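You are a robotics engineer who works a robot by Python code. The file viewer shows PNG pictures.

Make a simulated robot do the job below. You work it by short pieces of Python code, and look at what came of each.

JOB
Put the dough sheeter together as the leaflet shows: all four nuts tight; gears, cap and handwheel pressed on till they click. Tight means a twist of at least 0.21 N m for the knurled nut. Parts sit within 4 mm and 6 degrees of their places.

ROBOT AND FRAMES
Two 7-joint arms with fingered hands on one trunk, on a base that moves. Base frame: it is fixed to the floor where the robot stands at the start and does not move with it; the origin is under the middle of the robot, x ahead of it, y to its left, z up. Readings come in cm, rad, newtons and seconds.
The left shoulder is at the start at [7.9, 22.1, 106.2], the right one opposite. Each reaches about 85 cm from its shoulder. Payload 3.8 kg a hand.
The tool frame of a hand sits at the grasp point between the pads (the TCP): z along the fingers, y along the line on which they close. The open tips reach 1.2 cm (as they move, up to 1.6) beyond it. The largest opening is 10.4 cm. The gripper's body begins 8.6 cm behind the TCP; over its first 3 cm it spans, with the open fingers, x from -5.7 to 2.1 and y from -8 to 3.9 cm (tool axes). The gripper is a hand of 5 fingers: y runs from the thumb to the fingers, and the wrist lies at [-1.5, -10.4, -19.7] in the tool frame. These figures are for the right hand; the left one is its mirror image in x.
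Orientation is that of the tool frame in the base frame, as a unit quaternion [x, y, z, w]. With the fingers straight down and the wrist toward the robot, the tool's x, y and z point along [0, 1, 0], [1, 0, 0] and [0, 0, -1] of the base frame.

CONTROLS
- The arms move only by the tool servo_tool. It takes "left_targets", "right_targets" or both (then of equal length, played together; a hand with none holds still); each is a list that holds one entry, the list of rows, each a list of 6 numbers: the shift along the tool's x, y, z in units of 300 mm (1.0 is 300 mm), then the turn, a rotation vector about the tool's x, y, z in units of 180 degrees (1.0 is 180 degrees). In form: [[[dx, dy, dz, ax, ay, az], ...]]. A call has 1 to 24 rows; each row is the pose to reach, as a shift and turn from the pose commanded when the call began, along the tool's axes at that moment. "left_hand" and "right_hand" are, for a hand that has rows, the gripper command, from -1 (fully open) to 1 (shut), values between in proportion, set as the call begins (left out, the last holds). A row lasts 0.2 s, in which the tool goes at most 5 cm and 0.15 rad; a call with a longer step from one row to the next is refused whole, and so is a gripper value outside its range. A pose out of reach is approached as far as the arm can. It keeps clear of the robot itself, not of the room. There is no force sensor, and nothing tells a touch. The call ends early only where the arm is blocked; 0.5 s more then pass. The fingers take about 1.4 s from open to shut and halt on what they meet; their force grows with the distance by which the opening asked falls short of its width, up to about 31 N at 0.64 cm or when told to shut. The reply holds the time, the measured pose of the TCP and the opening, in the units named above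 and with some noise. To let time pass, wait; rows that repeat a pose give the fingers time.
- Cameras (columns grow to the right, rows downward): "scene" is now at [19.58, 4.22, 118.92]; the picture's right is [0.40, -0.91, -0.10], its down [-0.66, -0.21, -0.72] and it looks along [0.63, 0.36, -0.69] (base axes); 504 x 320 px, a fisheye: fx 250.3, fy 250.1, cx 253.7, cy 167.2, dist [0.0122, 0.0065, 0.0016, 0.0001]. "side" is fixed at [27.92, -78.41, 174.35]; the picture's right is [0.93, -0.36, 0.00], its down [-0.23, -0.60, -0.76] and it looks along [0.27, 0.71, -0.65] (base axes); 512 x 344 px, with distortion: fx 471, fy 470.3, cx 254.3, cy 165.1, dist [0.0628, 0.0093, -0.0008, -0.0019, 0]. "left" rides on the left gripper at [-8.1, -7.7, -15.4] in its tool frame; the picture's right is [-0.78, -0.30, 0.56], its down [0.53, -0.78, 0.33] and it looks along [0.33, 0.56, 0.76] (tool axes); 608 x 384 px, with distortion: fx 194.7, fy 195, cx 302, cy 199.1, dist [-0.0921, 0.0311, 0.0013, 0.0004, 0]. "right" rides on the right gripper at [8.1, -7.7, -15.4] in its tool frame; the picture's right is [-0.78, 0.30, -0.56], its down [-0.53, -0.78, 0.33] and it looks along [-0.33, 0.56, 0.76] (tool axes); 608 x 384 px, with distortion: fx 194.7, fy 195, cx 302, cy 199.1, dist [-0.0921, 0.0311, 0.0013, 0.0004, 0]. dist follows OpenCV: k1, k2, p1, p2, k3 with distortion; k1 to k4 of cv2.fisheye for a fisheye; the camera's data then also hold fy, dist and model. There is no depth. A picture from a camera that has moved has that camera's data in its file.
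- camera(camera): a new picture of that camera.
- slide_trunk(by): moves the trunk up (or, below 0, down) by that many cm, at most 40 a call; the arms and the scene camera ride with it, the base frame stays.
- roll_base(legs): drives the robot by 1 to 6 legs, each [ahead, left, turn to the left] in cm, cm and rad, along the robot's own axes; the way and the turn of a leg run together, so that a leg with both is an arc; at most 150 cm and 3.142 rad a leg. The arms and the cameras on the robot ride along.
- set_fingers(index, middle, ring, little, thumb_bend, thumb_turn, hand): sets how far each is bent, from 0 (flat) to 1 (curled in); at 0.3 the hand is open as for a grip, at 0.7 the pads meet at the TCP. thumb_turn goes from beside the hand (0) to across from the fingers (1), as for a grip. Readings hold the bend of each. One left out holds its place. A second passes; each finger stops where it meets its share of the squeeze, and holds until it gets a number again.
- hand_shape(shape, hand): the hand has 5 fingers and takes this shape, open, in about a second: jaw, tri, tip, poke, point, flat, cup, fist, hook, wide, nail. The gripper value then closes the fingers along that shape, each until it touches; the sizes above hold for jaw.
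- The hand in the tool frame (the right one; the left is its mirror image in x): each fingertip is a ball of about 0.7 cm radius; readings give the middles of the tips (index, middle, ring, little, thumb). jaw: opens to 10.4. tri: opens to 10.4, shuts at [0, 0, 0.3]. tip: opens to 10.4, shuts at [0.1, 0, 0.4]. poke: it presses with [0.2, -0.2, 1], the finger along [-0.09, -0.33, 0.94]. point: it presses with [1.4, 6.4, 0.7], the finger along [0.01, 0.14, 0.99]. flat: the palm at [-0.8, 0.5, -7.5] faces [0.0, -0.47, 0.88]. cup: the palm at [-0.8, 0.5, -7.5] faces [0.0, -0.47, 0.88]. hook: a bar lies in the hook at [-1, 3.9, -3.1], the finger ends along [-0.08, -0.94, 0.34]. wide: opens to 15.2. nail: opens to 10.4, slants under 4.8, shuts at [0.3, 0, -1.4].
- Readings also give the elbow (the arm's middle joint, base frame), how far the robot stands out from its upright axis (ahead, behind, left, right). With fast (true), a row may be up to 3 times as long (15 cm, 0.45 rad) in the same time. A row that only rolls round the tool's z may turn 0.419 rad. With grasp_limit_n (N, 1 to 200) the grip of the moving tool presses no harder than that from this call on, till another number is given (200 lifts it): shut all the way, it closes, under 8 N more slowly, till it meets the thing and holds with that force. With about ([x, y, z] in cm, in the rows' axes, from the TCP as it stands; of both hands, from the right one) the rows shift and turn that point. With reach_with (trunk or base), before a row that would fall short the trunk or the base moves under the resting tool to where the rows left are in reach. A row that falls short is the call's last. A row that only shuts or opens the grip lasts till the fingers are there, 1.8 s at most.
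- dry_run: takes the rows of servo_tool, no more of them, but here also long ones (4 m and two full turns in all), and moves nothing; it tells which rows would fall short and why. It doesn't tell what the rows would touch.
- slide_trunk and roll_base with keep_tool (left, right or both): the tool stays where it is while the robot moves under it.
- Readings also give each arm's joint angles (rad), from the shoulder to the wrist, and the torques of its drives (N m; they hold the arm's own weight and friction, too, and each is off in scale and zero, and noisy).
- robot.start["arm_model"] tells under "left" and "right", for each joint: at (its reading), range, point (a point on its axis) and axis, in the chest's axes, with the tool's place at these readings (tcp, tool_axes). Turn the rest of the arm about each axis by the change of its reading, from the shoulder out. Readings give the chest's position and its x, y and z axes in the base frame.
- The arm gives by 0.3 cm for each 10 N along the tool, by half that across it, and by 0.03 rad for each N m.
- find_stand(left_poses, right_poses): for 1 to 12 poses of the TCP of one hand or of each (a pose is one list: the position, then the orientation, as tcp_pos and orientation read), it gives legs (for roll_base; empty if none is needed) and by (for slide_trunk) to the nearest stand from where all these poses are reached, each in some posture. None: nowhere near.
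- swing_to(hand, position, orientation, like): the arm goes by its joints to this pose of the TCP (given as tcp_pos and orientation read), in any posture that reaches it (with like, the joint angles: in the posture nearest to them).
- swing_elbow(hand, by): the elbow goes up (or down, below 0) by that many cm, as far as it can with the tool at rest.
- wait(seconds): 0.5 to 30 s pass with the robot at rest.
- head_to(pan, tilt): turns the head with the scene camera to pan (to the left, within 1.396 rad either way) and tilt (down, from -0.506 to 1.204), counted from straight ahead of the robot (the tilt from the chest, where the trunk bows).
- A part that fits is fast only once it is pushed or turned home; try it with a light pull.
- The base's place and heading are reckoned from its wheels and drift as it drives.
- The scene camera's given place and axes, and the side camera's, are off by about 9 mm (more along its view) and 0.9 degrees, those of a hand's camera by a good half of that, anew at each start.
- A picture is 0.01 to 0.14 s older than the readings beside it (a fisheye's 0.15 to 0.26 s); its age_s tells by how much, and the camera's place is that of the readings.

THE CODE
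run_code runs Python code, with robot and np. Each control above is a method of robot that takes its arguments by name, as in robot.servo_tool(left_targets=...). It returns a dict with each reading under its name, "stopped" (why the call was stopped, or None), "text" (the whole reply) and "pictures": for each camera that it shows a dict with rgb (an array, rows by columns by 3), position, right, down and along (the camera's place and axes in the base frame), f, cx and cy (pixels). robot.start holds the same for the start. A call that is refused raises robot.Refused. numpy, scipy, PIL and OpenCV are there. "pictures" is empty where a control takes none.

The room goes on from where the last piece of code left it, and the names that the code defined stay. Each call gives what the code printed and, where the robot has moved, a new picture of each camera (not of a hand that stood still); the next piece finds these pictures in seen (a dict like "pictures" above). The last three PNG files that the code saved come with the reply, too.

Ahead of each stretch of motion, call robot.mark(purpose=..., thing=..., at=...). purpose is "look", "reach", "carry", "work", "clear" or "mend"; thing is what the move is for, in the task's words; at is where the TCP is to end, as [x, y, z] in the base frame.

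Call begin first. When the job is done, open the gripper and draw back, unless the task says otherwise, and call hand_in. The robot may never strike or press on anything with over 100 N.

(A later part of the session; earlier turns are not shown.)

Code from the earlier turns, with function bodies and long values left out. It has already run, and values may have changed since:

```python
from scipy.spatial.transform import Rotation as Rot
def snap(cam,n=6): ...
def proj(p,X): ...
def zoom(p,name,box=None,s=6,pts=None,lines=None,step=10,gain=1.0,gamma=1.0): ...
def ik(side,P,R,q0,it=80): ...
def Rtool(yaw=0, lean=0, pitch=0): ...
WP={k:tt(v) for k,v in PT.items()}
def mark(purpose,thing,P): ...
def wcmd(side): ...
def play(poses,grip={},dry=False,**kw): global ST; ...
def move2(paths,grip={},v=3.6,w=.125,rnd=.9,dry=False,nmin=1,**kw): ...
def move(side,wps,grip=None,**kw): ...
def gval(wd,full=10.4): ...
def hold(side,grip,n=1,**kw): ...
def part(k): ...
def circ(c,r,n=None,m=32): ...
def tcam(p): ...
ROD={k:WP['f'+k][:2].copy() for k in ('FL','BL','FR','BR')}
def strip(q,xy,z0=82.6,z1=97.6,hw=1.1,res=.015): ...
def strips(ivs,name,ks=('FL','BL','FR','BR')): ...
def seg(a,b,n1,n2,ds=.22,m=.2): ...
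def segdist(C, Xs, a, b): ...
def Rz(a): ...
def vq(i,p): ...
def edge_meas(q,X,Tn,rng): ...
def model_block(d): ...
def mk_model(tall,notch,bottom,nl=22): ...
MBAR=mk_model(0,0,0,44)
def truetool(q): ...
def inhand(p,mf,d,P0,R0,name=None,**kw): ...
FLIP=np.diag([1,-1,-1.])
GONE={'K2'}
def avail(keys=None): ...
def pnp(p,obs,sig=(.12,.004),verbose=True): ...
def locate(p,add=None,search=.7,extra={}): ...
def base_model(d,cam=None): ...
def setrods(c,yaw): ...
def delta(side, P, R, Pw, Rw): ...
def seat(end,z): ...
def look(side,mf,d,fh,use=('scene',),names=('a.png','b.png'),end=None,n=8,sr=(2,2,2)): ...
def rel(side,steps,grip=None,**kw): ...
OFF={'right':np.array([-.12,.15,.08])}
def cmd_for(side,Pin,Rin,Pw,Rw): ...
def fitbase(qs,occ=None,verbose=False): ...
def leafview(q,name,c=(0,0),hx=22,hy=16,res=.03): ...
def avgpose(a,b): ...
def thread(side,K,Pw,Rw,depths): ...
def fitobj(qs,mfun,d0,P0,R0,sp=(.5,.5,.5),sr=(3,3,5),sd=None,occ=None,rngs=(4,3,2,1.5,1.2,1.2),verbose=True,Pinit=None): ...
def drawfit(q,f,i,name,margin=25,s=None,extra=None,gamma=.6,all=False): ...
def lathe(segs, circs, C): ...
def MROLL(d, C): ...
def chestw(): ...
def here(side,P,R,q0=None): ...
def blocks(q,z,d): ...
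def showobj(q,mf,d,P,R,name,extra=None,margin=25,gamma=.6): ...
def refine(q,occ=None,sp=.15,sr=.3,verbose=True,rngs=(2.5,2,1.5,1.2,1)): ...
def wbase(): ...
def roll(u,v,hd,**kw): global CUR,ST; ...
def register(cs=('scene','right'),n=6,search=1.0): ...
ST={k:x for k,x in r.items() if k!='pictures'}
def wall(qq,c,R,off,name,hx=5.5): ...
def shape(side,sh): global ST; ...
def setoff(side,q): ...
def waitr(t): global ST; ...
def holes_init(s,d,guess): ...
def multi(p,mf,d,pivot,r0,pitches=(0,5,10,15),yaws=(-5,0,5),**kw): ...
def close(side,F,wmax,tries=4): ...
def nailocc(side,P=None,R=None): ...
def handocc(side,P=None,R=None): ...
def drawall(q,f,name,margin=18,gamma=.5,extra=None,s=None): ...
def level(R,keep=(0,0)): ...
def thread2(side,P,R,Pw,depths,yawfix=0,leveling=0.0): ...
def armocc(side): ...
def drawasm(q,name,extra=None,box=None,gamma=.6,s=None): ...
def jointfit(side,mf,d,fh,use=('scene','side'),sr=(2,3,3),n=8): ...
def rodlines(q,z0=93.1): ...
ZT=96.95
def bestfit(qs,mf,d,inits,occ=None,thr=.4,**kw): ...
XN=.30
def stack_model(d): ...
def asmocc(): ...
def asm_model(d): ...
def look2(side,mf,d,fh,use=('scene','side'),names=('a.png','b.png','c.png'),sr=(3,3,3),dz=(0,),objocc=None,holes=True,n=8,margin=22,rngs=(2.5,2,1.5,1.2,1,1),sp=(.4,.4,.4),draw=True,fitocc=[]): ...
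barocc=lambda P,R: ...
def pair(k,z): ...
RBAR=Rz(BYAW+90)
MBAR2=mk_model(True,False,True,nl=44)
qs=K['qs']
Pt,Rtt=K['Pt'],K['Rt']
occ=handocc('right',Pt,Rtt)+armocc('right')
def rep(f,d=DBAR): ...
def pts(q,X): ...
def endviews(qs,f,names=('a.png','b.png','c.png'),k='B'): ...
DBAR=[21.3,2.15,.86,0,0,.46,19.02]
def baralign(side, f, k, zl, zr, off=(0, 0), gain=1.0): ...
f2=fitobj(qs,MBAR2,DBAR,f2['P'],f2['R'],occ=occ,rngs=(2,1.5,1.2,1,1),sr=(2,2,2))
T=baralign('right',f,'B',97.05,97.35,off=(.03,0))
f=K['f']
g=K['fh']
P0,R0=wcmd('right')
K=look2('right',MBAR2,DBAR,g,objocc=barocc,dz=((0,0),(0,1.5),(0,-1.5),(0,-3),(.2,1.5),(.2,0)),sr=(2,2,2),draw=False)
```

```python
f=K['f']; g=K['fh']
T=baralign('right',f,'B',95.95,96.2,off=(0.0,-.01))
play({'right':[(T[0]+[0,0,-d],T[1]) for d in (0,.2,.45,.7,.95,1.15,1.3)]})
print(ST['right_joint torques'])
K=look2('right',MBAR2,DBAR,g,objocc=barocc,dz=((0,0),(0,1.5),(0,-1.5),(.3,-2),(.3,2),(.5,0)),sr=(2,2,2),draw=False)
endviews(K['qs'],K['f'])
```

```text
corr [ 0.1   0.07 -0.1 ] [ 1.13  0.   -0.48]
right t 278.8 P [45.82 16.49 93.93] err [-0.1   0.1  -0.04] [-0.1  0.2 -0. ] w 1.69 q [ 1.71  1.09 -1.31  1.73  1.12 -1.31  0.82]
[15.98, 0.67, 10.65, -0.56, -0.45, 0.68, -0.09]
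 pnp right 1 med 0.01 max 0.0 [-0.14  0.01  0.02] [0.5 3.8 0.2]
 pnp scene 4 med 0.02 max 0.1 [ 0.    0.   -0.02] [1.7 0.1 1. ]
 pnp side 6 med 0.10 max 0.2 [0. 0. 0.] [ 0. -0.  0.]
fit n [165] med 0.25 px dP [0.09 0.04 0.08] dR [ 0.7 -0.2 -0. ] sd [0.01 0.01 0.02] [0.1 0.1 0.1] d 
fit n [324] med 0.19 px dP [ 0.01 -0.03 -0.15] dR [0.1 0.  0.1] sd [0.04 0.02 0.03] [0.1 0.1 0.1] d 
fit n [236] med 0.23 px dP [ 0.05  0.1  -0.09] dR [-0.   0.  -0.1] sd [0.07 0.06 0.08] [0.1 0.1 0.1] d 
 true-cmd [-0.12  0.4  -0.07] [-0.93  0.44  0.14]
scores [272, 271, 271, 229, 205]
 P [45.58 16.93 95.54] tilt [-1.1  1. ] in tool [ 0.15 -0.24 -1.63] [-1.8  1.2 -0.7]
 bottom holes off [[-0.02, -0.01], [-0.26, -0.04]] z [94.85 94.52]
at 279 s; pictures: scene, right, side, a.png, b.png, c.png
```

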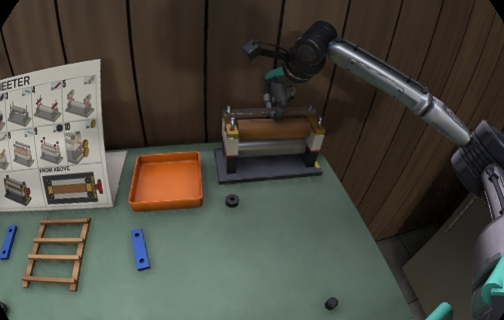

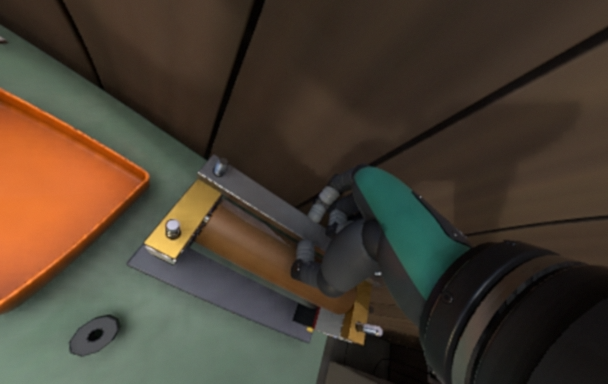

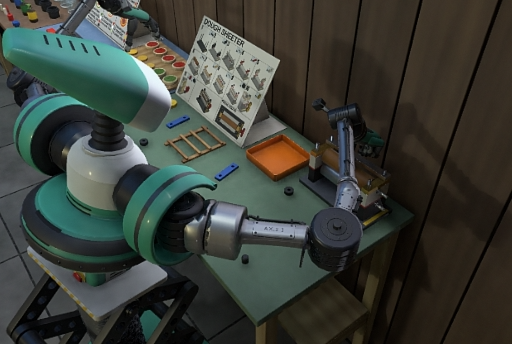

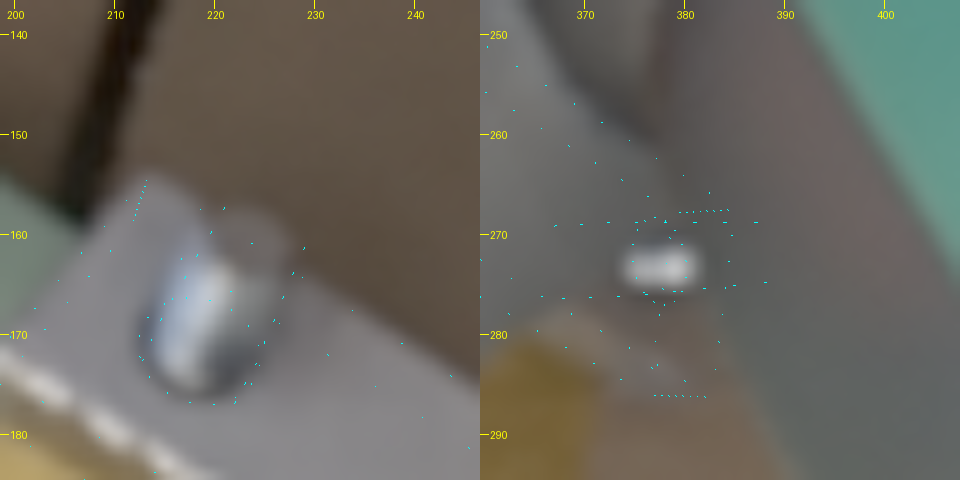

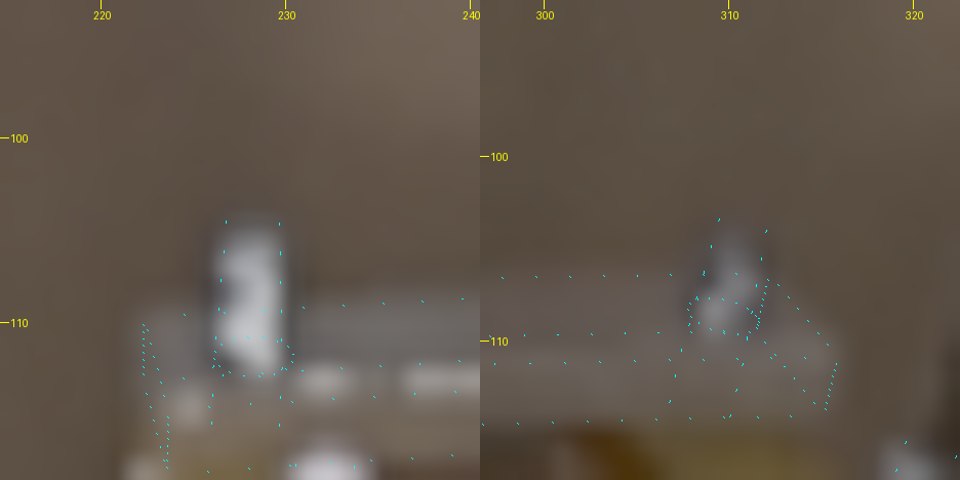

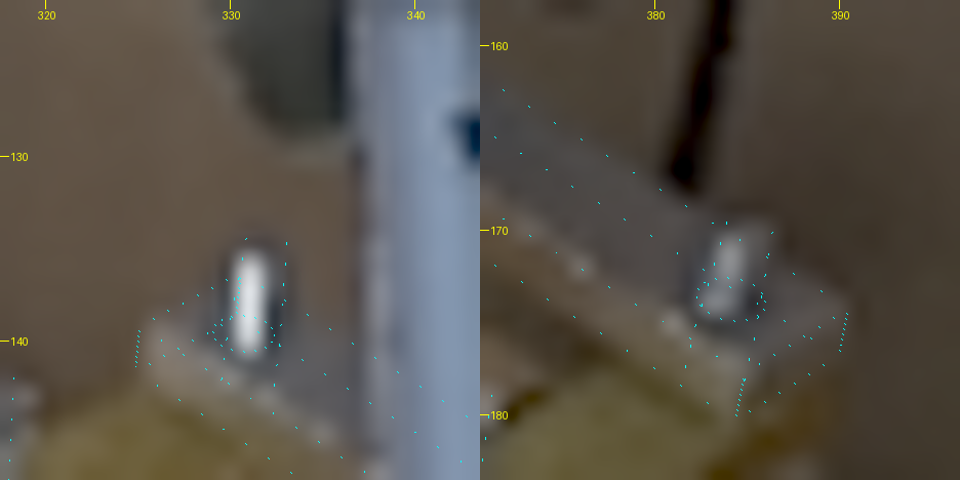

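```python
P0,R0=wcmd('right'); mark('clear','long bar',P0+[0,0,5])
hold('right',gval(3.3))
rel('right',[[0,0,1.2],[0,0,3.2],[-.5,0,5]])
S={c_:snap(c_,8) for c_ in ('right','scene','side')}
q={c_:locate(S[c_]) for c_ in S}
Pt,Rtt=truetool(q['right']); oc=asmocc()+handocc('right',Pt,Rtt)+barocc(pair('B',95.08),RBAR)
qs=[refine(q[c_],oc+(armocc('right') if c_!='right' else []),sp=.15,sr=.15,verbose=False) for c_ in S]
f=bestfit(qs,MBAR2,DBAR,[(pair('B',z),RBAR) for z in (95.0,95.3)],occ=handocc('right',Pt,Rtt)+armocc('right'),sp=(.2,.2,.3),sr=(1,1,1),rngs=(2,1.5,1.2,1)); rep(f,DBAR)
endviews(qs,f)
def reach(side,P,R,stand,q0=None,pr=True,dz=0):
    # IK from another stand (u,v,heading), present trunk pose
    pc,Rc=chestw(); b=wbase(); D=Rz(stand[2]-np.degrees(b[2])); pc=np.r_[stand[:2],dz]+D@(pc-np.r_[b[:2],0]); Rc=D@Rc
    q_,ep,er,pt=ik(side,Rc.T@(np.array(P)-pc),Rc.T@R,ST[side+'_joint angles'] if q0 is None else q0)
    if pr: print(stand,np.round(P,1),'err',round(ep,1),round(er,2),'d',round(np.linalg.norm(pt[5]-pt[1])),q_.round(2),'elbow',(pc+Rc@pt[3]).round(0))
    return q_,ep,er
c,a=part('B2')
for st in ((-38,50,12),(-38,60,12),(-38,45,30),(-36,55,25),(-42,55,20),(-40,70,12)): reach('right',np.r_[c[:2],81.3],Rtool(a+90),st)
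```

```text
right t 280.3 P [45.82 16.55 94.04] err [-0.1   0.16  0.07] [-0.2  0.3  0.2] w 3.32 q [ 1.71  1.09 -1.31  1.73  1.12 -1.31  0.82]
right t 281.4 P [45.3  16.55 99.08] err [-0.12  0.16  0.11] [-0.1  0.2  0.3] w 3.32 q [ 1.82  1.08 -1.29  1.71  1.18 -1.4   0.79]
 pnp right 1 med 0.01 max 0.0 [-0.06 -0.01  0.01] [-0.3  2.1  0.2]
 pnp scene 4 med 0.03 max 0.1 [ 0.01 -0.01 -0.02] [ 1.4 -0.3  1.4]
 pnp side 6 med 0.10 max 0.2 [0. 0. 0.] [ 0. -0. -0.]
scores [254, 253]
   [45.67 16.94 95.25] [-2.  -0.6] [[0.03, 0.03], [-0.1, 0.0]] z [94.3  94.49]
(-38, 50, 12) [ 4.6 79.7 81.3] err 0.0 0.0 d 53 [ 1.69 -0.25 -1.67  1.32  0.86 -1.62  1.81] elbow [ -2.  46. 105.]
(-38, 60, 12) [ 4.6 79.7 81.3] err 0.0 0.0 d 44 [ 1.8   0.08 -1.77  1.78  0.93 -1.62  1.96] elbow [  2.  47. 107.]
(-38, 45, 30) [ 4.6 79.7 81.3] err 0.0 0.0 d 51 [ 1.76 -0.   -1.73  1.4   0.97 -1.65  1.96] elbow [  3.  47. 106.]
(-36, 55, 25) [ 4.6 79.7 81.3] err 0.0 0.0 d 43 [ 1.86  0.17 -1.82  1.81  1.02 -1.66  2.13] elbow [  7.  49. 109.]
(-42, 55, 20) [ 4.6 79.7 81.3] err 0.0 0.0 d 47 [ 1.75  0.13 -1.72  1.61  0.91 -1.61  1.88] elbow [ -0.  46. 106.]
(-40, 70, 12) [ 4.6 79.7 81.3] err 0.0 0.0 d 37 [ 1.76  0.44 -1.75  2.08  0.84 -1.62  1.9 ] elbow [  0.  46. 106.]
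at 281 s; pictures: scene, right, side, a.png, b.png, c.png
```

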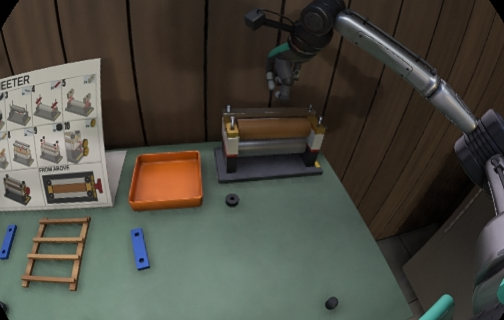

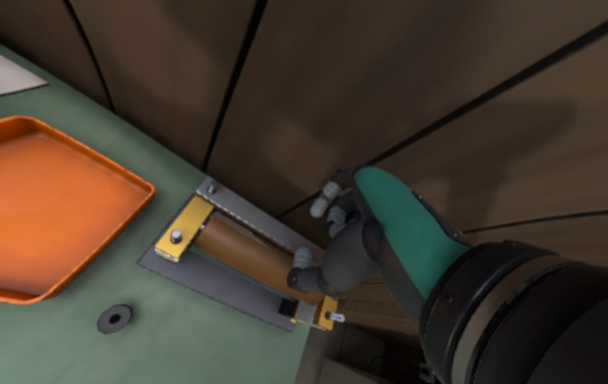

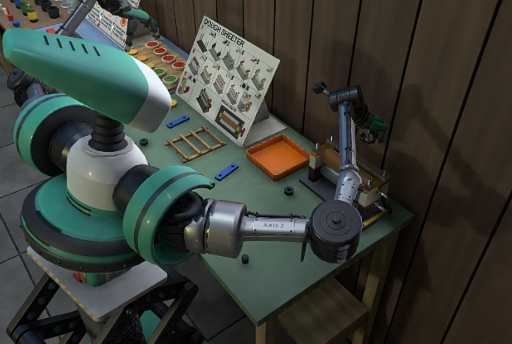

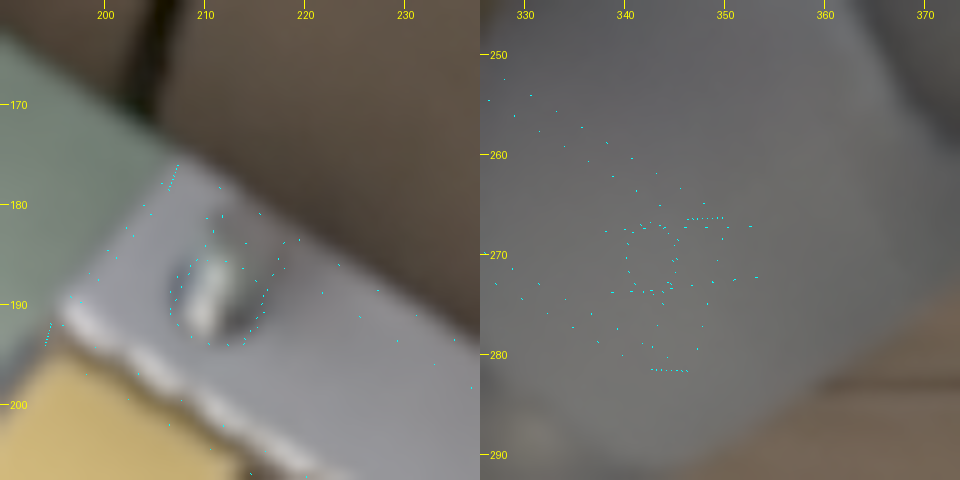

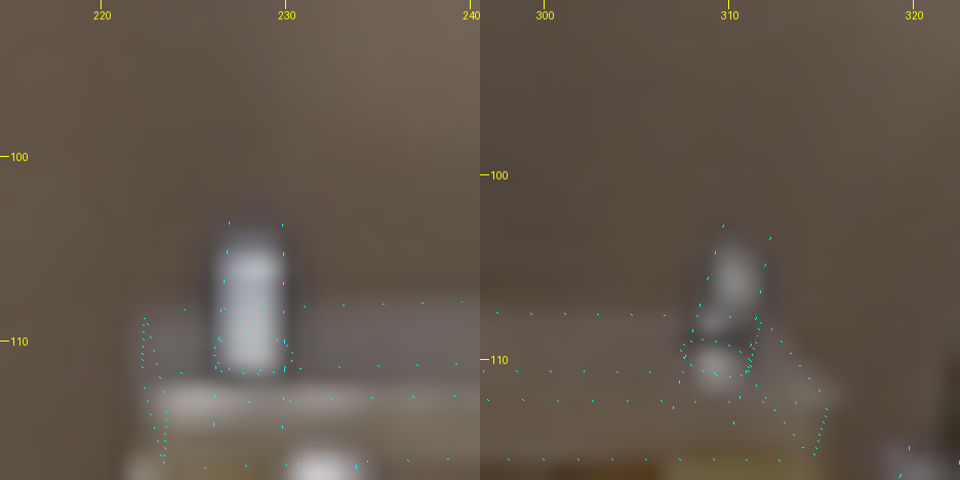

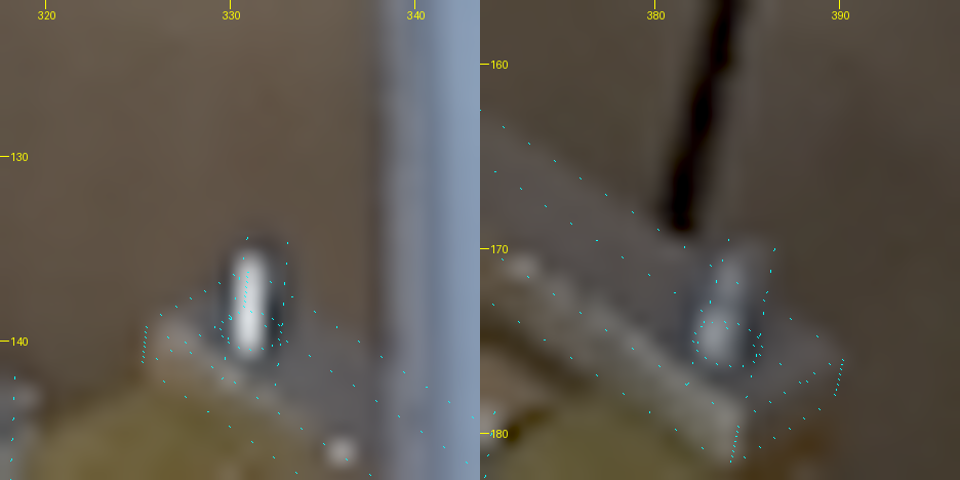

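```python
def after_roll(P,R,stand):
    # pose to command now so that it is P,R after rolling to stand
    b=wbase(); D=Rz(np.degrees(b[2])-stand[2]); return np.r_[b[:2],0]+D@(np.array(P,float)-np.r_[stand[:2],0]),D@R
c,a=part('B2'); Rg=Rtool(a+90); Pg=np.r_[c[:2],81.27]-XN*Rg[:,0]+.08*Rg[:,1]
stB=(-40,62,15)
T=after_roll(Pg+[0,0,7],Rg,stB); print(T[0]); here('right',*T)
mark('reach','long bar',Pg)
P0,R0=wcmd('right')
move('right',[(P0+[-12,8,0],R0),T])
roll(*stB)
S,q=register(search=1.5)
setoff('right',q['right']); print(wcmd('right')[0],Pg)
```

```text
[25.398 47.983 88.27 ]
right [25.4 48.  88.3] err 0.0 0.0 d 41 [ 2.03  0.24 -1.77  1.89  1.14 -1.59  1.93] elbow [ 20.  15. 114.]
right t 284.7 P [25.43 48.01 88.25] err [ 0.04  0.03 -0.02] [-0.1  0.2  0.3] w 3.32 q [ 1.74  0.26 -1.52  1.89  0.91 -1.8   1.8 ]
roll [-12.62  32.58   0.06] None -> [-40.5  62.1] 14.8
stand shift [ 0.08  -0.399 -0.001] {'scene': 8, 'right': 4}
 pnp scene 8 med 0.06 max 0.4 [-0.03  0.11 -0.02] [0.2 0.4 0.7]
 pnp right 4 med 0.08 max 0.4 [ 0.03 -0.18 -0.13] [-0.1  1.7  1. ]
 off [ 0.14  0.21 -0.06] [-0.03 -0.01  0.08]
[ 4.613 78.878 88.22 ] [ 4.675 79.402 81.27 ]
at 288 s; pictures: scene, right, left, side
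```

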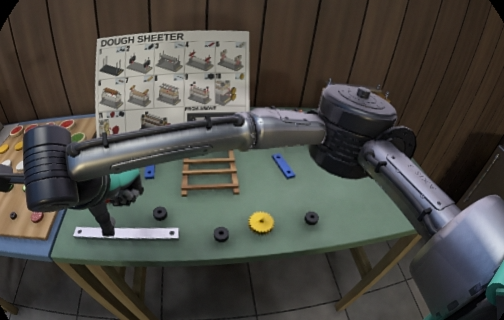

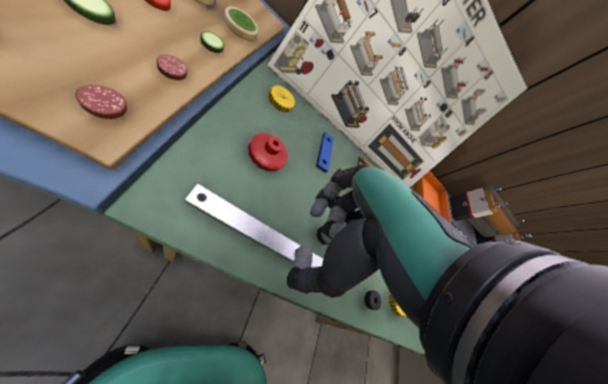

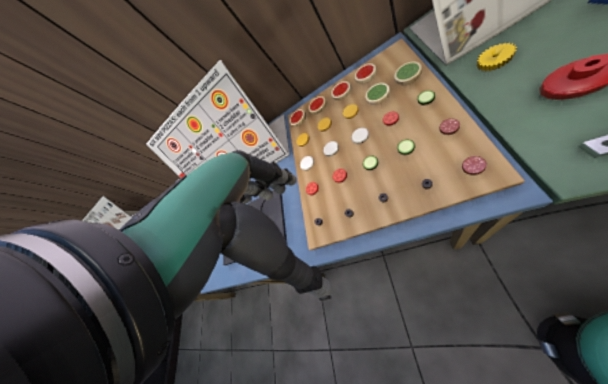

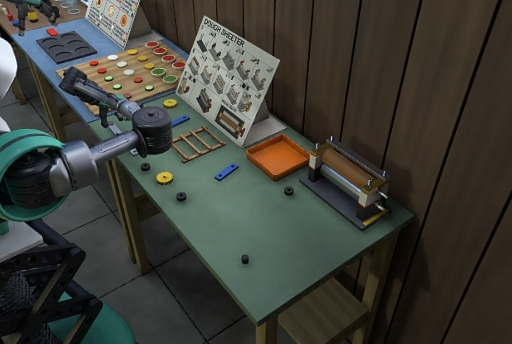

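```python
SB2={c_:snap(c_,20) for c_ in ('right','scene','side','left')}
qB2={c_:locate(SB2[c_]) for c_ in SB2}
print({k:v.round(2) for k,v in WP.items() if k[0] in 'HGNC'})
def zat(q,P,name,h=20,gamma=.6,**kw):
    c_=proj(q,np.array(P,float))[0]; zoom(q,name,(int(c_[0]-h),int(c_[1]-h),int(c_[0]+h),int(c_[1]+h)),s=max(2,900//(2*h)),gamma=gamma,**kw)
zat(qB2['right'],[15.4,85.6,84],'a.png',30); zat(qB2['left'],[15.4,85.6,84],'b.png',55); zat(qB2['side'],[43,14,91],'c.png',50)
```

```text
pnp right 4 med 0.08 max 0.4 [ 0.03 -0.18 -0.13] [-0.1  1.7  1. ]
 pnp scene 8 med 0.06 max 0.4 [-0.03  0.12 -0.02] [0.2 0.4 0.7]
 pnp side 7 med 0.12 max 0.4 [-0.  0.  0.] [0. 0. 0.]
{'G1': array([ 5.92, 53.64, 83.18]), 'G2': array([27.11, 88.43, 83.17]), 'H': array([15.31, 85.37, 85.29]), 'N1': array([ 9.  , 72.89, 83.57]), 'N2': array([ 3.7 , 61.35, 83.58]), 'N3': array([ 5.72, 43.59, 83.59]), 'N4': array([31.35, 27.27, 83.58])}
at 288 s; pictures: a.png, b.png, c.png
```

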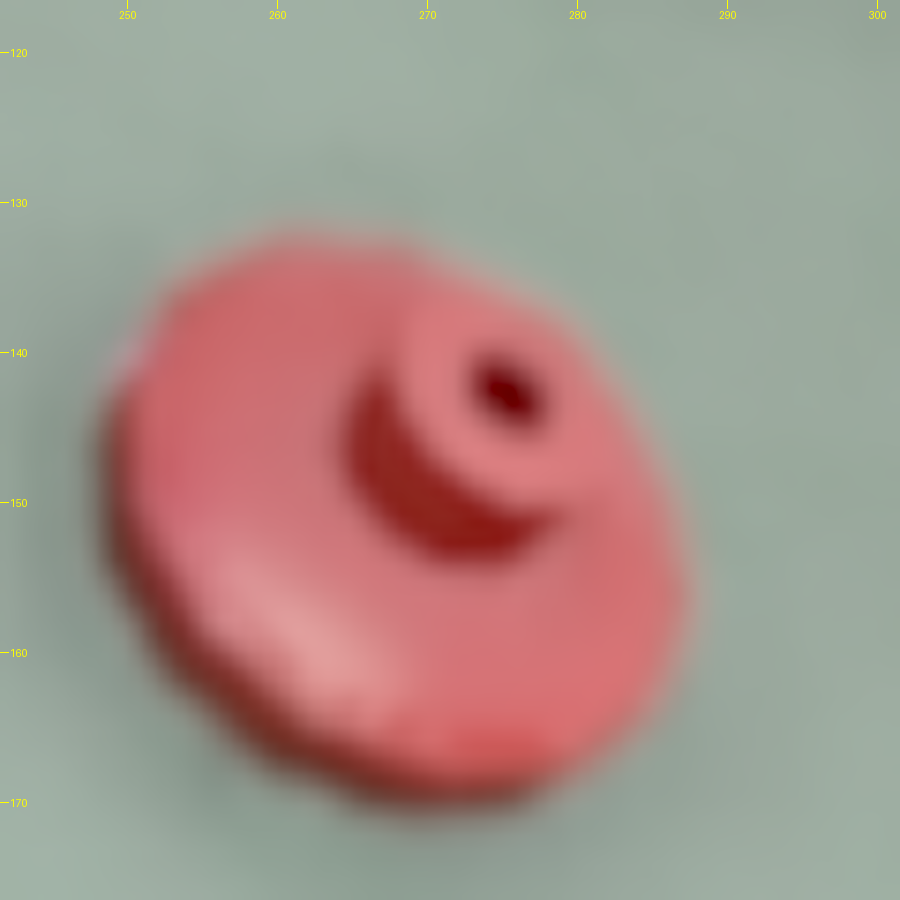

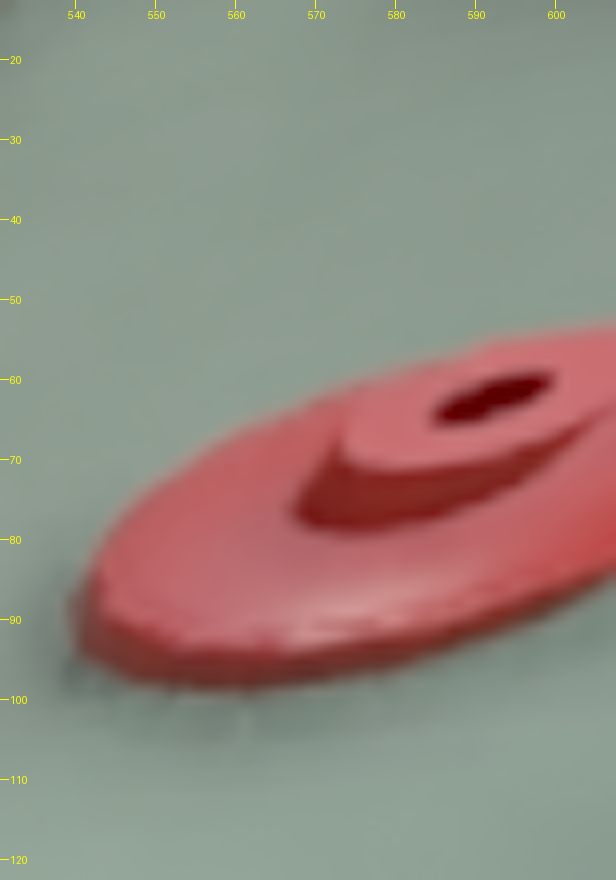

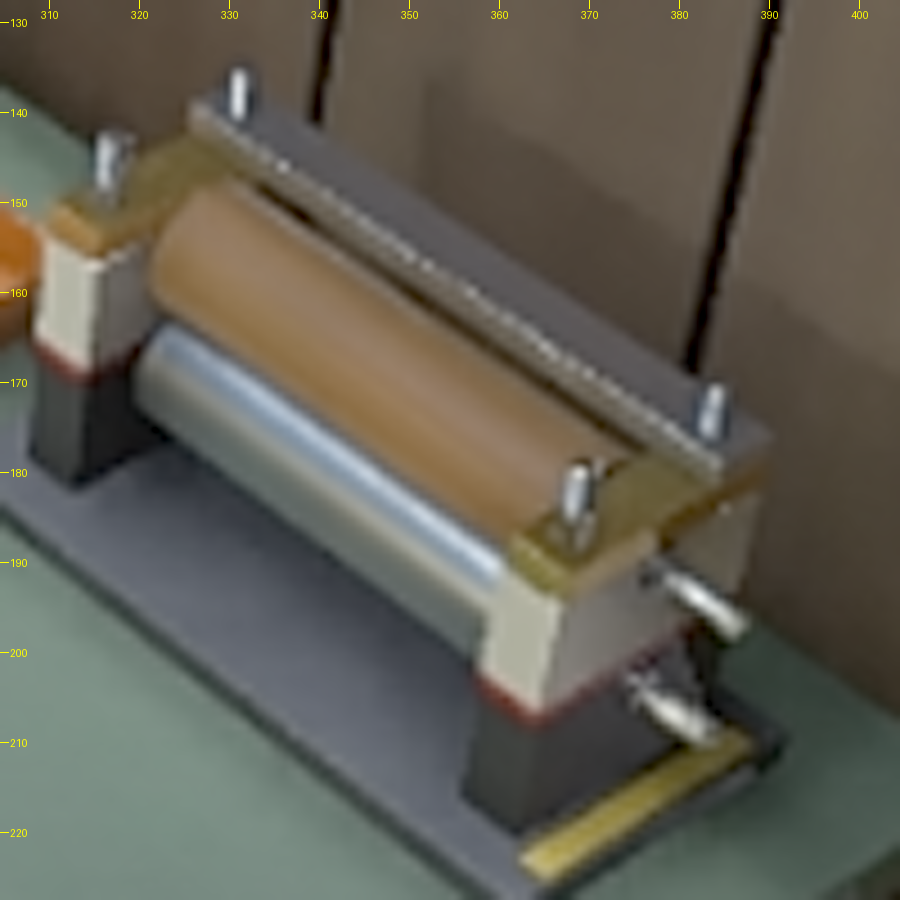

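```python
Pt,Rtt=setoff('right',qB2['right'])
fb_=fitobj([qB2['right'],qB2['scene']],MBAR,DBAR,c,Rz(a+180),occ=handocc('right',Pt,Rtt)+armocc('right'),sr=(.5,.3,2),sp=(.3,.3,.1))
print(fb_['P'],np.degrees(np.arctan2(fb_['R'][1,0],fb_['R'][0,0])))
c=fb_['P']; a=np.degrees(np.arctan2(fb_['R'][1,0],fb_['R'][0,0]))-90
Rg=Rtool(a); Pg=np.r_[c[:2],81.27]-XN*Rg[:,0]+.08*Rg[:,1]-OFF['right']*[1,1,0]-[0,0,.05]
play({'right':[(Pg+[0,0,d],Rg) for d in (5.8,4,2.1,.9,.3,0.05)]})
f0=inhand(snap('right',8),MBAR,DBAR,[XN,-.08,-1.6],FLIP,'a.png',sp=(.3,.2,.1),sr=(.3,.3,1)); print(ST['right_joint torques'],ST['right_fingertips'])
S={c_:snap(c_,8) for c_ in ('right','scene')}; q={c_:locate(S[c_]) for c_ in S}; setoff('right',q['right'])
```

```text
off [ 0.14  0.21 -0.06] [-0.03 -0.01  0.08]
fit n [79, 120] med 0.11 px dP [-0.01 -0.03 -0.04] dR [-0.1  0.1  0.1] sd [0.01 0.02 0.04] [0.4 0.2 0.1] d 
[ 4.624 79.69  82.887] 89.50270702482752
right t 289.3 P [ 4.68 79.24 81.31] err [0.12 0.07 0.04] [-0.1 -0.1  0. ] w 3.31 q [ 1.65  0.25 -1.63  1.86  0.79 -1.71  1.86]
fit n [72] med 0.08 px dP [-0.01  0.07  0.01] dR [-0.  -0.2 -0. ] sd [0.01 0.03 0.04] [0.3 0.2 0.2] d 
 in tool [ 0.29 -0.15 -1.61] rot [-0.  -0.2 -0. ]
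[14.81, -0.8, 8.35, 0.37, -0.28, -0.07, -0.05] [[0.23, 2.39, -1.35], [-0.79, -0.4, -4.75], [-2.51, -0.71, -5.53], [-3.63, -0.77, -6.23], [0.26, -2.43, -1.47]]
 pnp right 3 med 0.03 max 0.3 [-0.13  0.03 -0.15] [0.7 1.  1.9]
 pnp scene 6 med 0.03 max 0.2 [-0.06  0.03  0.05] [2.8 1.5 3. ]
 off [0.26 0.18 0.02] [-0.06 -0.13  0.37]
at 289 s; pictures: scene, right, side, a.png
```

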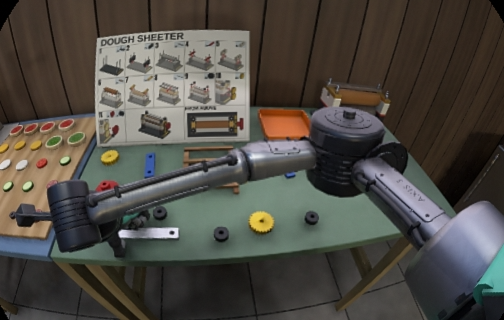

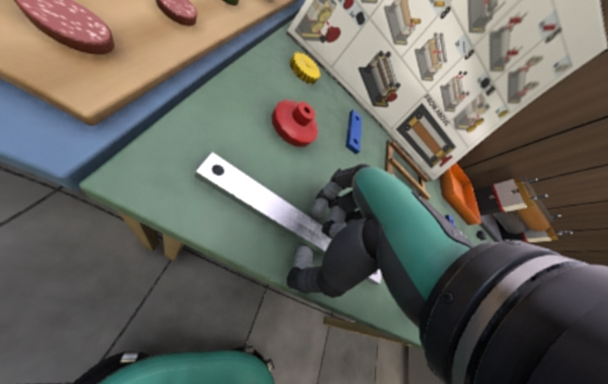

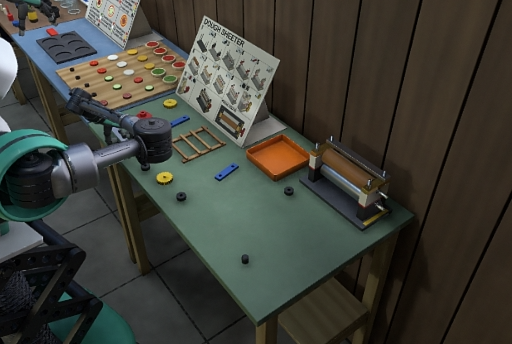

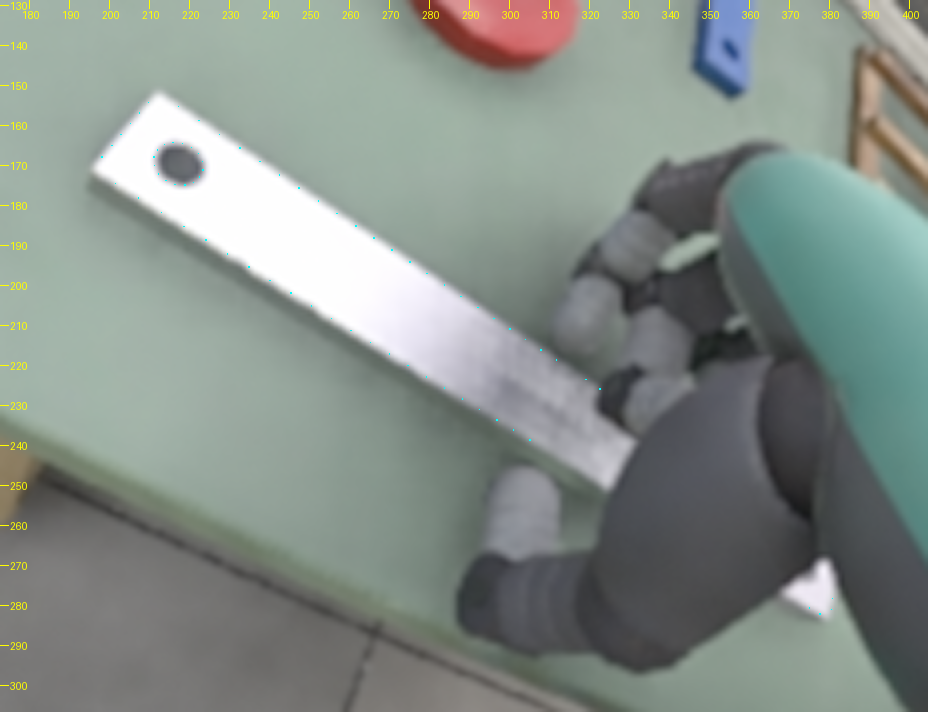

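```python
SB3=snap('right',20); qB3=locate(SB3)
close('right',5,2.0)
mark('carry','long bar',pair('F',94))
rel('right',[[0,0,.4],[0,0,.9],[0,0,1.6]])
GONE.add('B2')
fh=inhand(snap('right',6),MBAR,DBAR,[XN,-.08,-1.5],FLIP,sp=(.2,.15,.1),sr=(2,3,2),rngs=(5,3,2,1.5,1.2))
assert abs(Rot.from_matrix(FLIP.T@fh['R']).as_rotvec()[1])<.05
stA=(-20.5,33.6,11.7)
T=after_roll([29,36,99],Rtool(0),stA); print(T[0])
move('right',[(wcmd('right')[0]+[0,0,6],wcmd('right')[1]),T],v=2.6)
fh=inhand(snap('right',6),MBAR,DBAR,fh['P'],fh['R'],'a.png',sp=(.2,.15,.1),sr=(2,3,2),rngs=(5,3,2,1.5,1.2))
```

```text
pnp right 3 med 0.03 max 0.3 [-0.13  0.03 -0.15] [0.6 1.  1.9]
right t 290.6 P [ 4.72 79.08 81.33] err [ 0.16 -0.09  0.06] [-0.1  0.1  0.2] w 1.95 q [ 1.65  0.25 -1.64  1.86  0.79 -1.71  1.86]
[[0.28, 1.62, -1.33], [-0.76, -0.34, -4.9], [-2.53, -0.68, -5.72], [-3.61, -0.78, -6.41], [0.18, -1.81, -1.53]]
right t 291.7 P [ 4.73 79.17 82.81] err [ 0.17 -0.01 -0.06] [-0.1  0.1  0.2] w 1.75 q [ 1.66  0.25 -1.61  1.86  0.81 -1.74  1.84]
fit n [71] med 0.09 px dP [0.1  0.05 0.1 ] dR [ 1.3  0.5 -0.3] sd [0.02 0.04 0.06] [0.9 0.5 0.3] d 
 in tool [ 0.4  -0.13 -1.6 ] rot [ 1.3  0.5 -0.3]
[ 8.969 66.779 99.   ]
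right t 294.6 P [ 9.29 66.71 98.99] err [ 0.32 -0.07 -0.01] [-0.  -0.2  0.1] w 1.71 q [ 1.86  0.68 -1.3   2.1   1.11 -1.81  1.48]
fit n [70] med 0.07 px dP [-0.01  0.05  0.08] dR [-0.5  0.4  0.1] sd [0.02 0.04 0.06] [0.9 0.5 0.3] d 
 in tool [ 0.39 -0.18 -1.68] rot [ 0.8  0.9 -0.2]
at 295 s; pictures: scene, right, side, a.png
```

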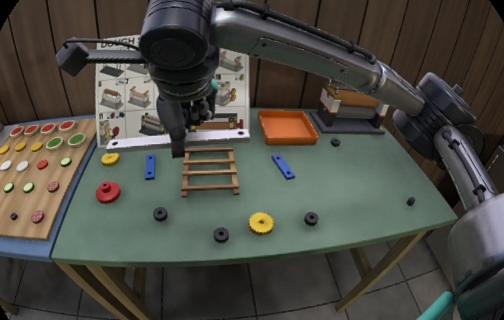

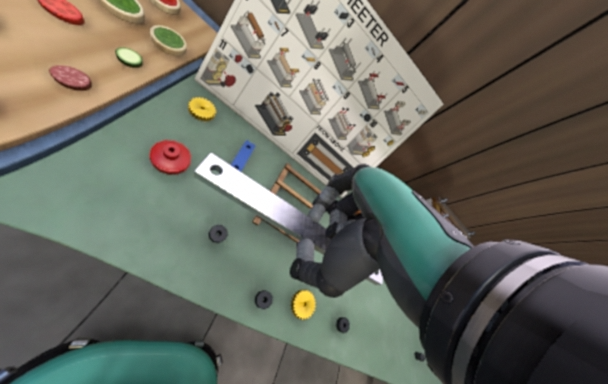

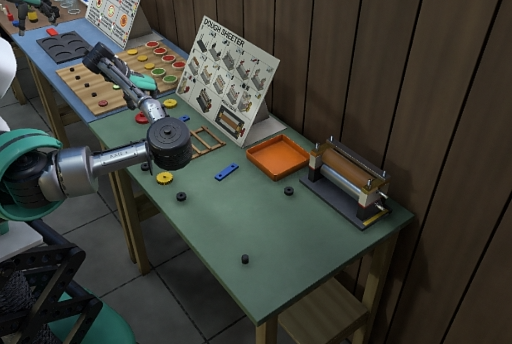

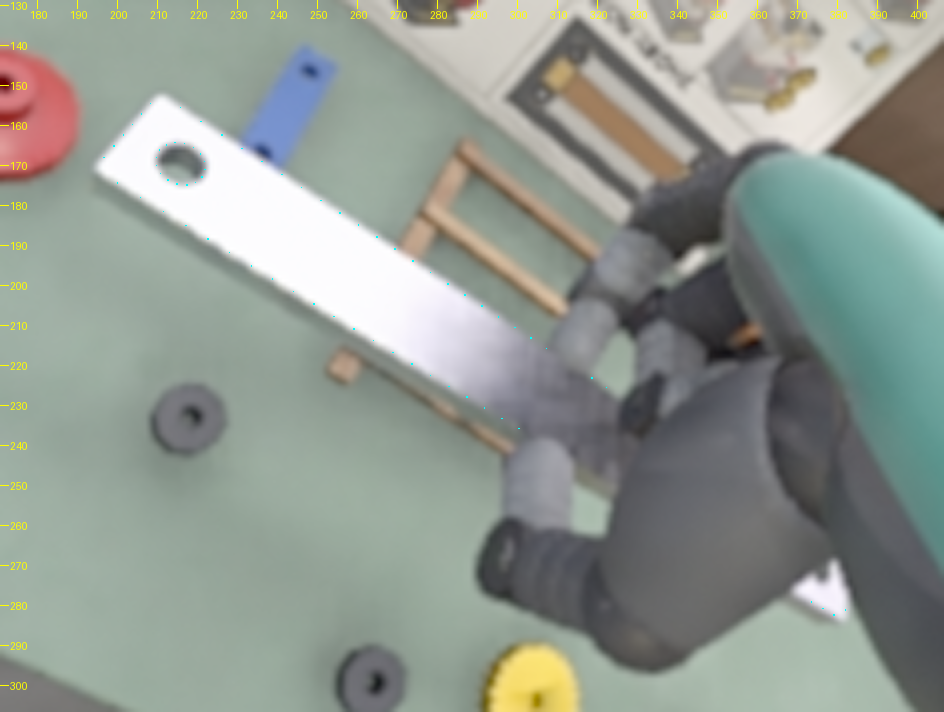

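```python
STG=[('rod',)]
roll(*stA); S,q=register(); setoff('right',q['right'])
fh=inhand(S['right'],MBAR,DBAR,fh['P'],fh['R'],sp=(.2,.15,.1),sr=(2,3,2),rngs=(5,3,2,1.5,1.2))
EXOCC=barocc(pair('B',95.15),RBAR)
g=dict(P=np.array([fh['P'][0]-.03,-.13,-1.58]),R=fh['R'])
OFF['right']=np.array([0,.3,.05])
T=cmd_for('right',g['P'],g['R'],pair('F',ZT+.86+.6),RBAR); here('right',*T)
move('right',[(T[0]+[-2,4,2],T[1]),(T[0]+[0,0,.9],T[1],.5),(T[0],T[1],.25)],v=2.3,rnd=.6)
K=look2('right',MBAR2,DBAR,g,objocc=barocc,dz=((0,0),(0,1.5),(0,-1.5)),sr=(2,2,2),draw=False,rngs=(4,3,2,1.5,1.2,1,1))
endviews(K['qs'],K['f'],k='F')
```

```text
roll [ 12.87 -31.92  -0.05] None -> [-20.4  33.2] 11.8
stand shift [-0.33   0.234 -0.001] {'scene': 4, 'right': 3}
 pnp scene 4 med 0.04 max 0.1 [-0.01  0.   -0.01] [ 0.8 -0.5 -0.6]
 pnp right 2 med 0.09 max 0.2 [ 0.   -0.02 -0.07] [-0.9  0.1 -1.1]
 off [ 0.26 -0.04  0.09] [-0.28 -0.08 -0.01]
fit n [71] med 0.16 px dP [-0.02  0.06  0.05] dR [-0.5 -0.5  0.5] sd [0.02 0.04 0.06] [1.  0.5 0.3] d 
 in tool [ 0.37 -0.23 -1.73] rot [0.3 0.4 0.3]
right [40.3 16.3 96.8] err 0.0 0.0 d 39 [ 1.76  1.22 -1.29  1.97  1.14 -1.42  0.94] elbow [  9. -10. 108.]
right t 300.7 P [40.41 16.34 96.93] err [0.13 0.08 0.15] [-0.4 -0.2 -0.1] w 1.7 q [ 1.7   1.21 -1.23  1.96  1.12 -1.44  0.94]
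 pnp right 1 med 0.01 max 0.0 [-0.04 -0.03 -0.  ] [-0.9  1.3  0.1]
 pnp scene 4 med 0.05 max 0.2 [ 0.01 -0.04 -0.02] [ 0.7 -0.7 -1.3]
 pnp side 6 med 0.10 max 0.2 [0. 0. 0.] [ 0. -0.  0.]
fit n [134] med 0.15 px dP [ 0.02 -0.02  0.08] dR [ 0.4 -0.1  0.1] sd [0.01 0.01 0.06] [0.1 0.1 0.1] d 
fit n [308] med 0.21 px dP [ 0.01 -0.03 -0.06] dR [ 0.1  0.1 -0. ] sd [0.04 0.02 0.03] [0.1 0.1 0.1] d 
fit n [177] med 0.18 px dP [ 0.01  0.1  -0.07] dR [ 0. -0. -0.] sd [0.08 0.06 0.1 ] [0.1 0.1 0.1] d 
 true-cmd [0.15 0.18 0.09] [-0.88 -0.05 -0.06]
scores [241, 240, 238]
 P [40.23 16.83 98.47] tilt [0.1 1.6] in tool [ 0.38 -0.18 -1.61] [0.4 1.1 0.2]
 bottom holes off [[0.07, -0.07], [0.11, -0.1]] z [97.88 97.34]
at 301 s; pictures: scene, right, left, side, a.png, b.png, c.png
```

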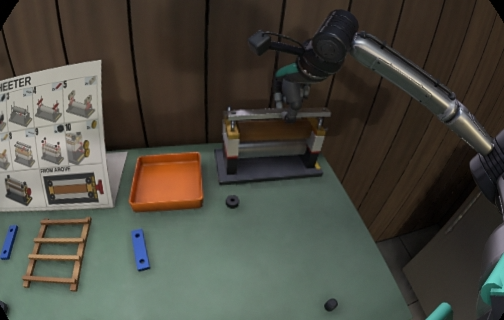

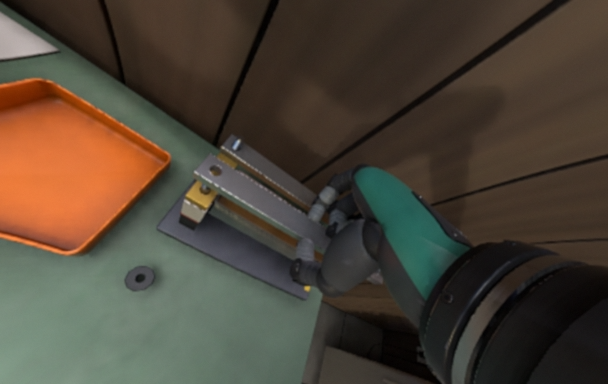

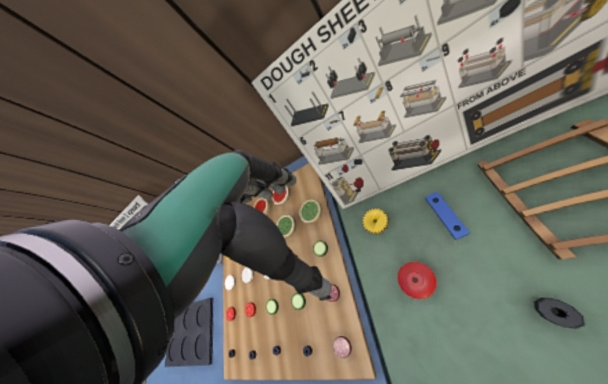

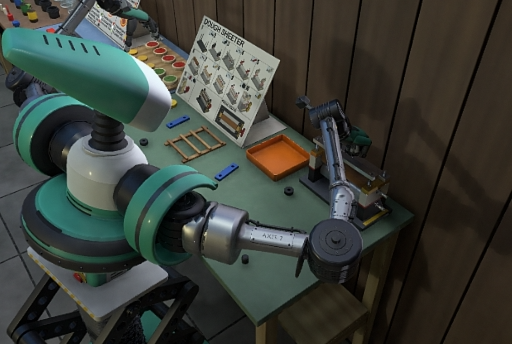

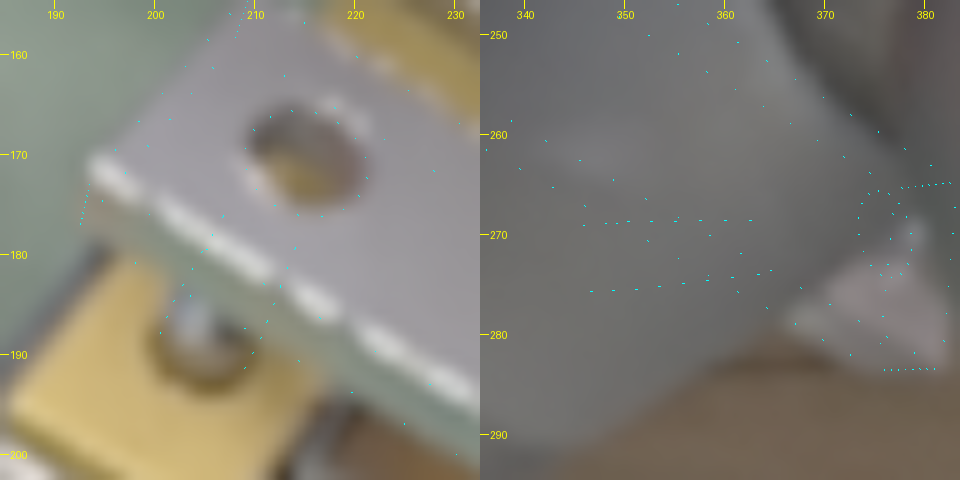

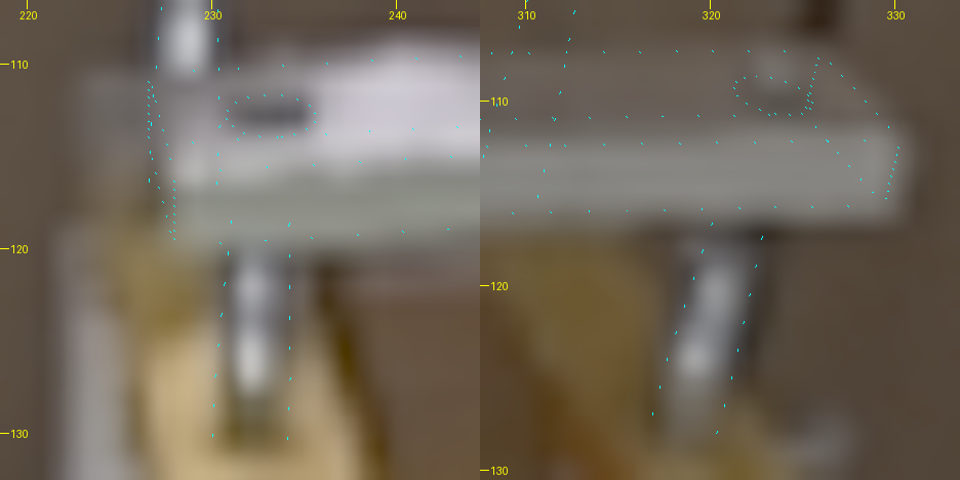

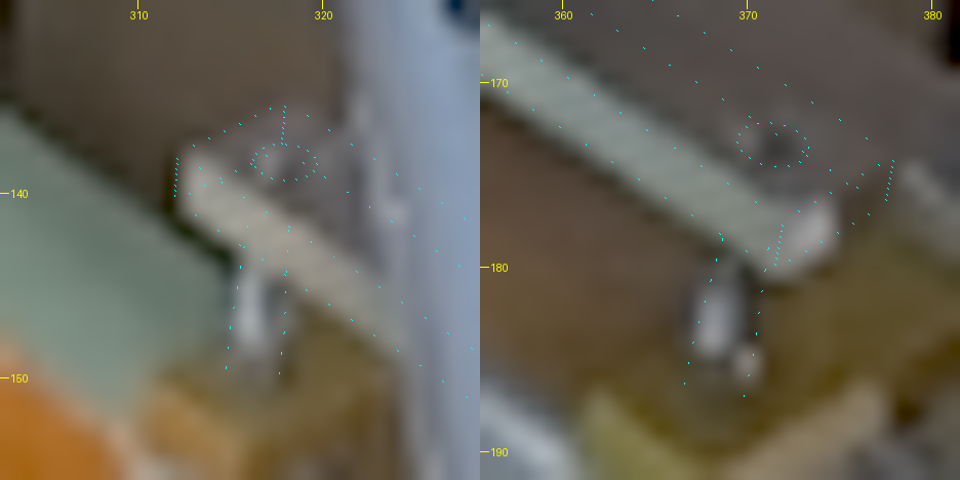

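```python
f=K['f']; g=K['fh']
T=baralign('right',f,'F',97.3,97.65,off=(-.04,-.01)); T=(T[0],Rz(.25)@T[1])
play({'right':[(T[0]+[0,0,-d],T[1]) for d in (0,0,.2,.4,.6,.8,1.0)]})
print(ST['right_joint torques'])
K=look2('right',MBAR2,DBAR,g,objocc=barocc,dz=((0,0),(.2,1.5),(.2,-1.5),(.4,0),(.3,3),(.3,-3)),sr=(2,2,2),draw=False)
endviews(K['qs'],K['f'],k='F')
```

```text
corr [-0.13  0.08 -0.14] [0.58 0.01 0.12]
right t 302.4 P [40.27 16.44 95.58] err [ 0.12  0.1  -0.06] [-0.1  0.1 -0.3] w 1.7 q [ 1.68  1.22 -1.23  1.98  1.11 -1.41  0.95]
[13.98, 1.84, 10.12, -0.59, -0.62, 0.57, 0.01]
 pnp right 1 med 0.01 max 0.0 [0.04 0.01 0.  ] [ 0.4 -1.3 -0.1]
 pnp scene 4 med 0.06 max 0.2 [ 0.01 -0.05 -0.02] [ 0.9 -0.6 -1.2]
 pnp side 6 med 0.10 max 0.2 [0. 0. 0.] [ 0. -0. -0.]
fit n [137] med 0.17 px dP [ 0.02 -0.   -0.1 ] dR [ 0.4 -0.3  0.2] sd [0.01 0.01 0.05] [0.1 0.1 0.1] d 
fit n [291] med 0.20 px dP [ 0.01 -0.03 -0.07] dR [0.1 0.  0. ] sd [0.04 0.02 0.04] [0.1 0.1 0.1] d 
fit n [172] med 0.18 px dP [ 0.05  0.1  -0.06] dR [ 0.  -0.  -0.1] sd [0.08 0.06 0.1 ] [0.1 0.1 0.1] d 
 true-cmd [0.19 0.16 0.05] [-0.62  0.3  -0.47]
scores [254, 252, 238, 203, 184]
 P [40.12 16.85 97.36] tilt [-0.2  0.4] in tool [ 0.36 -0.22 -1.68] [-0.2  0.7  0.5]
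 bottom holes off [[0.02, -0.04], [-0.03, -0.06]] z [96.57 96.44]
at 302 s; pictures: scene, right, side, a.png, b.png, c.png
```

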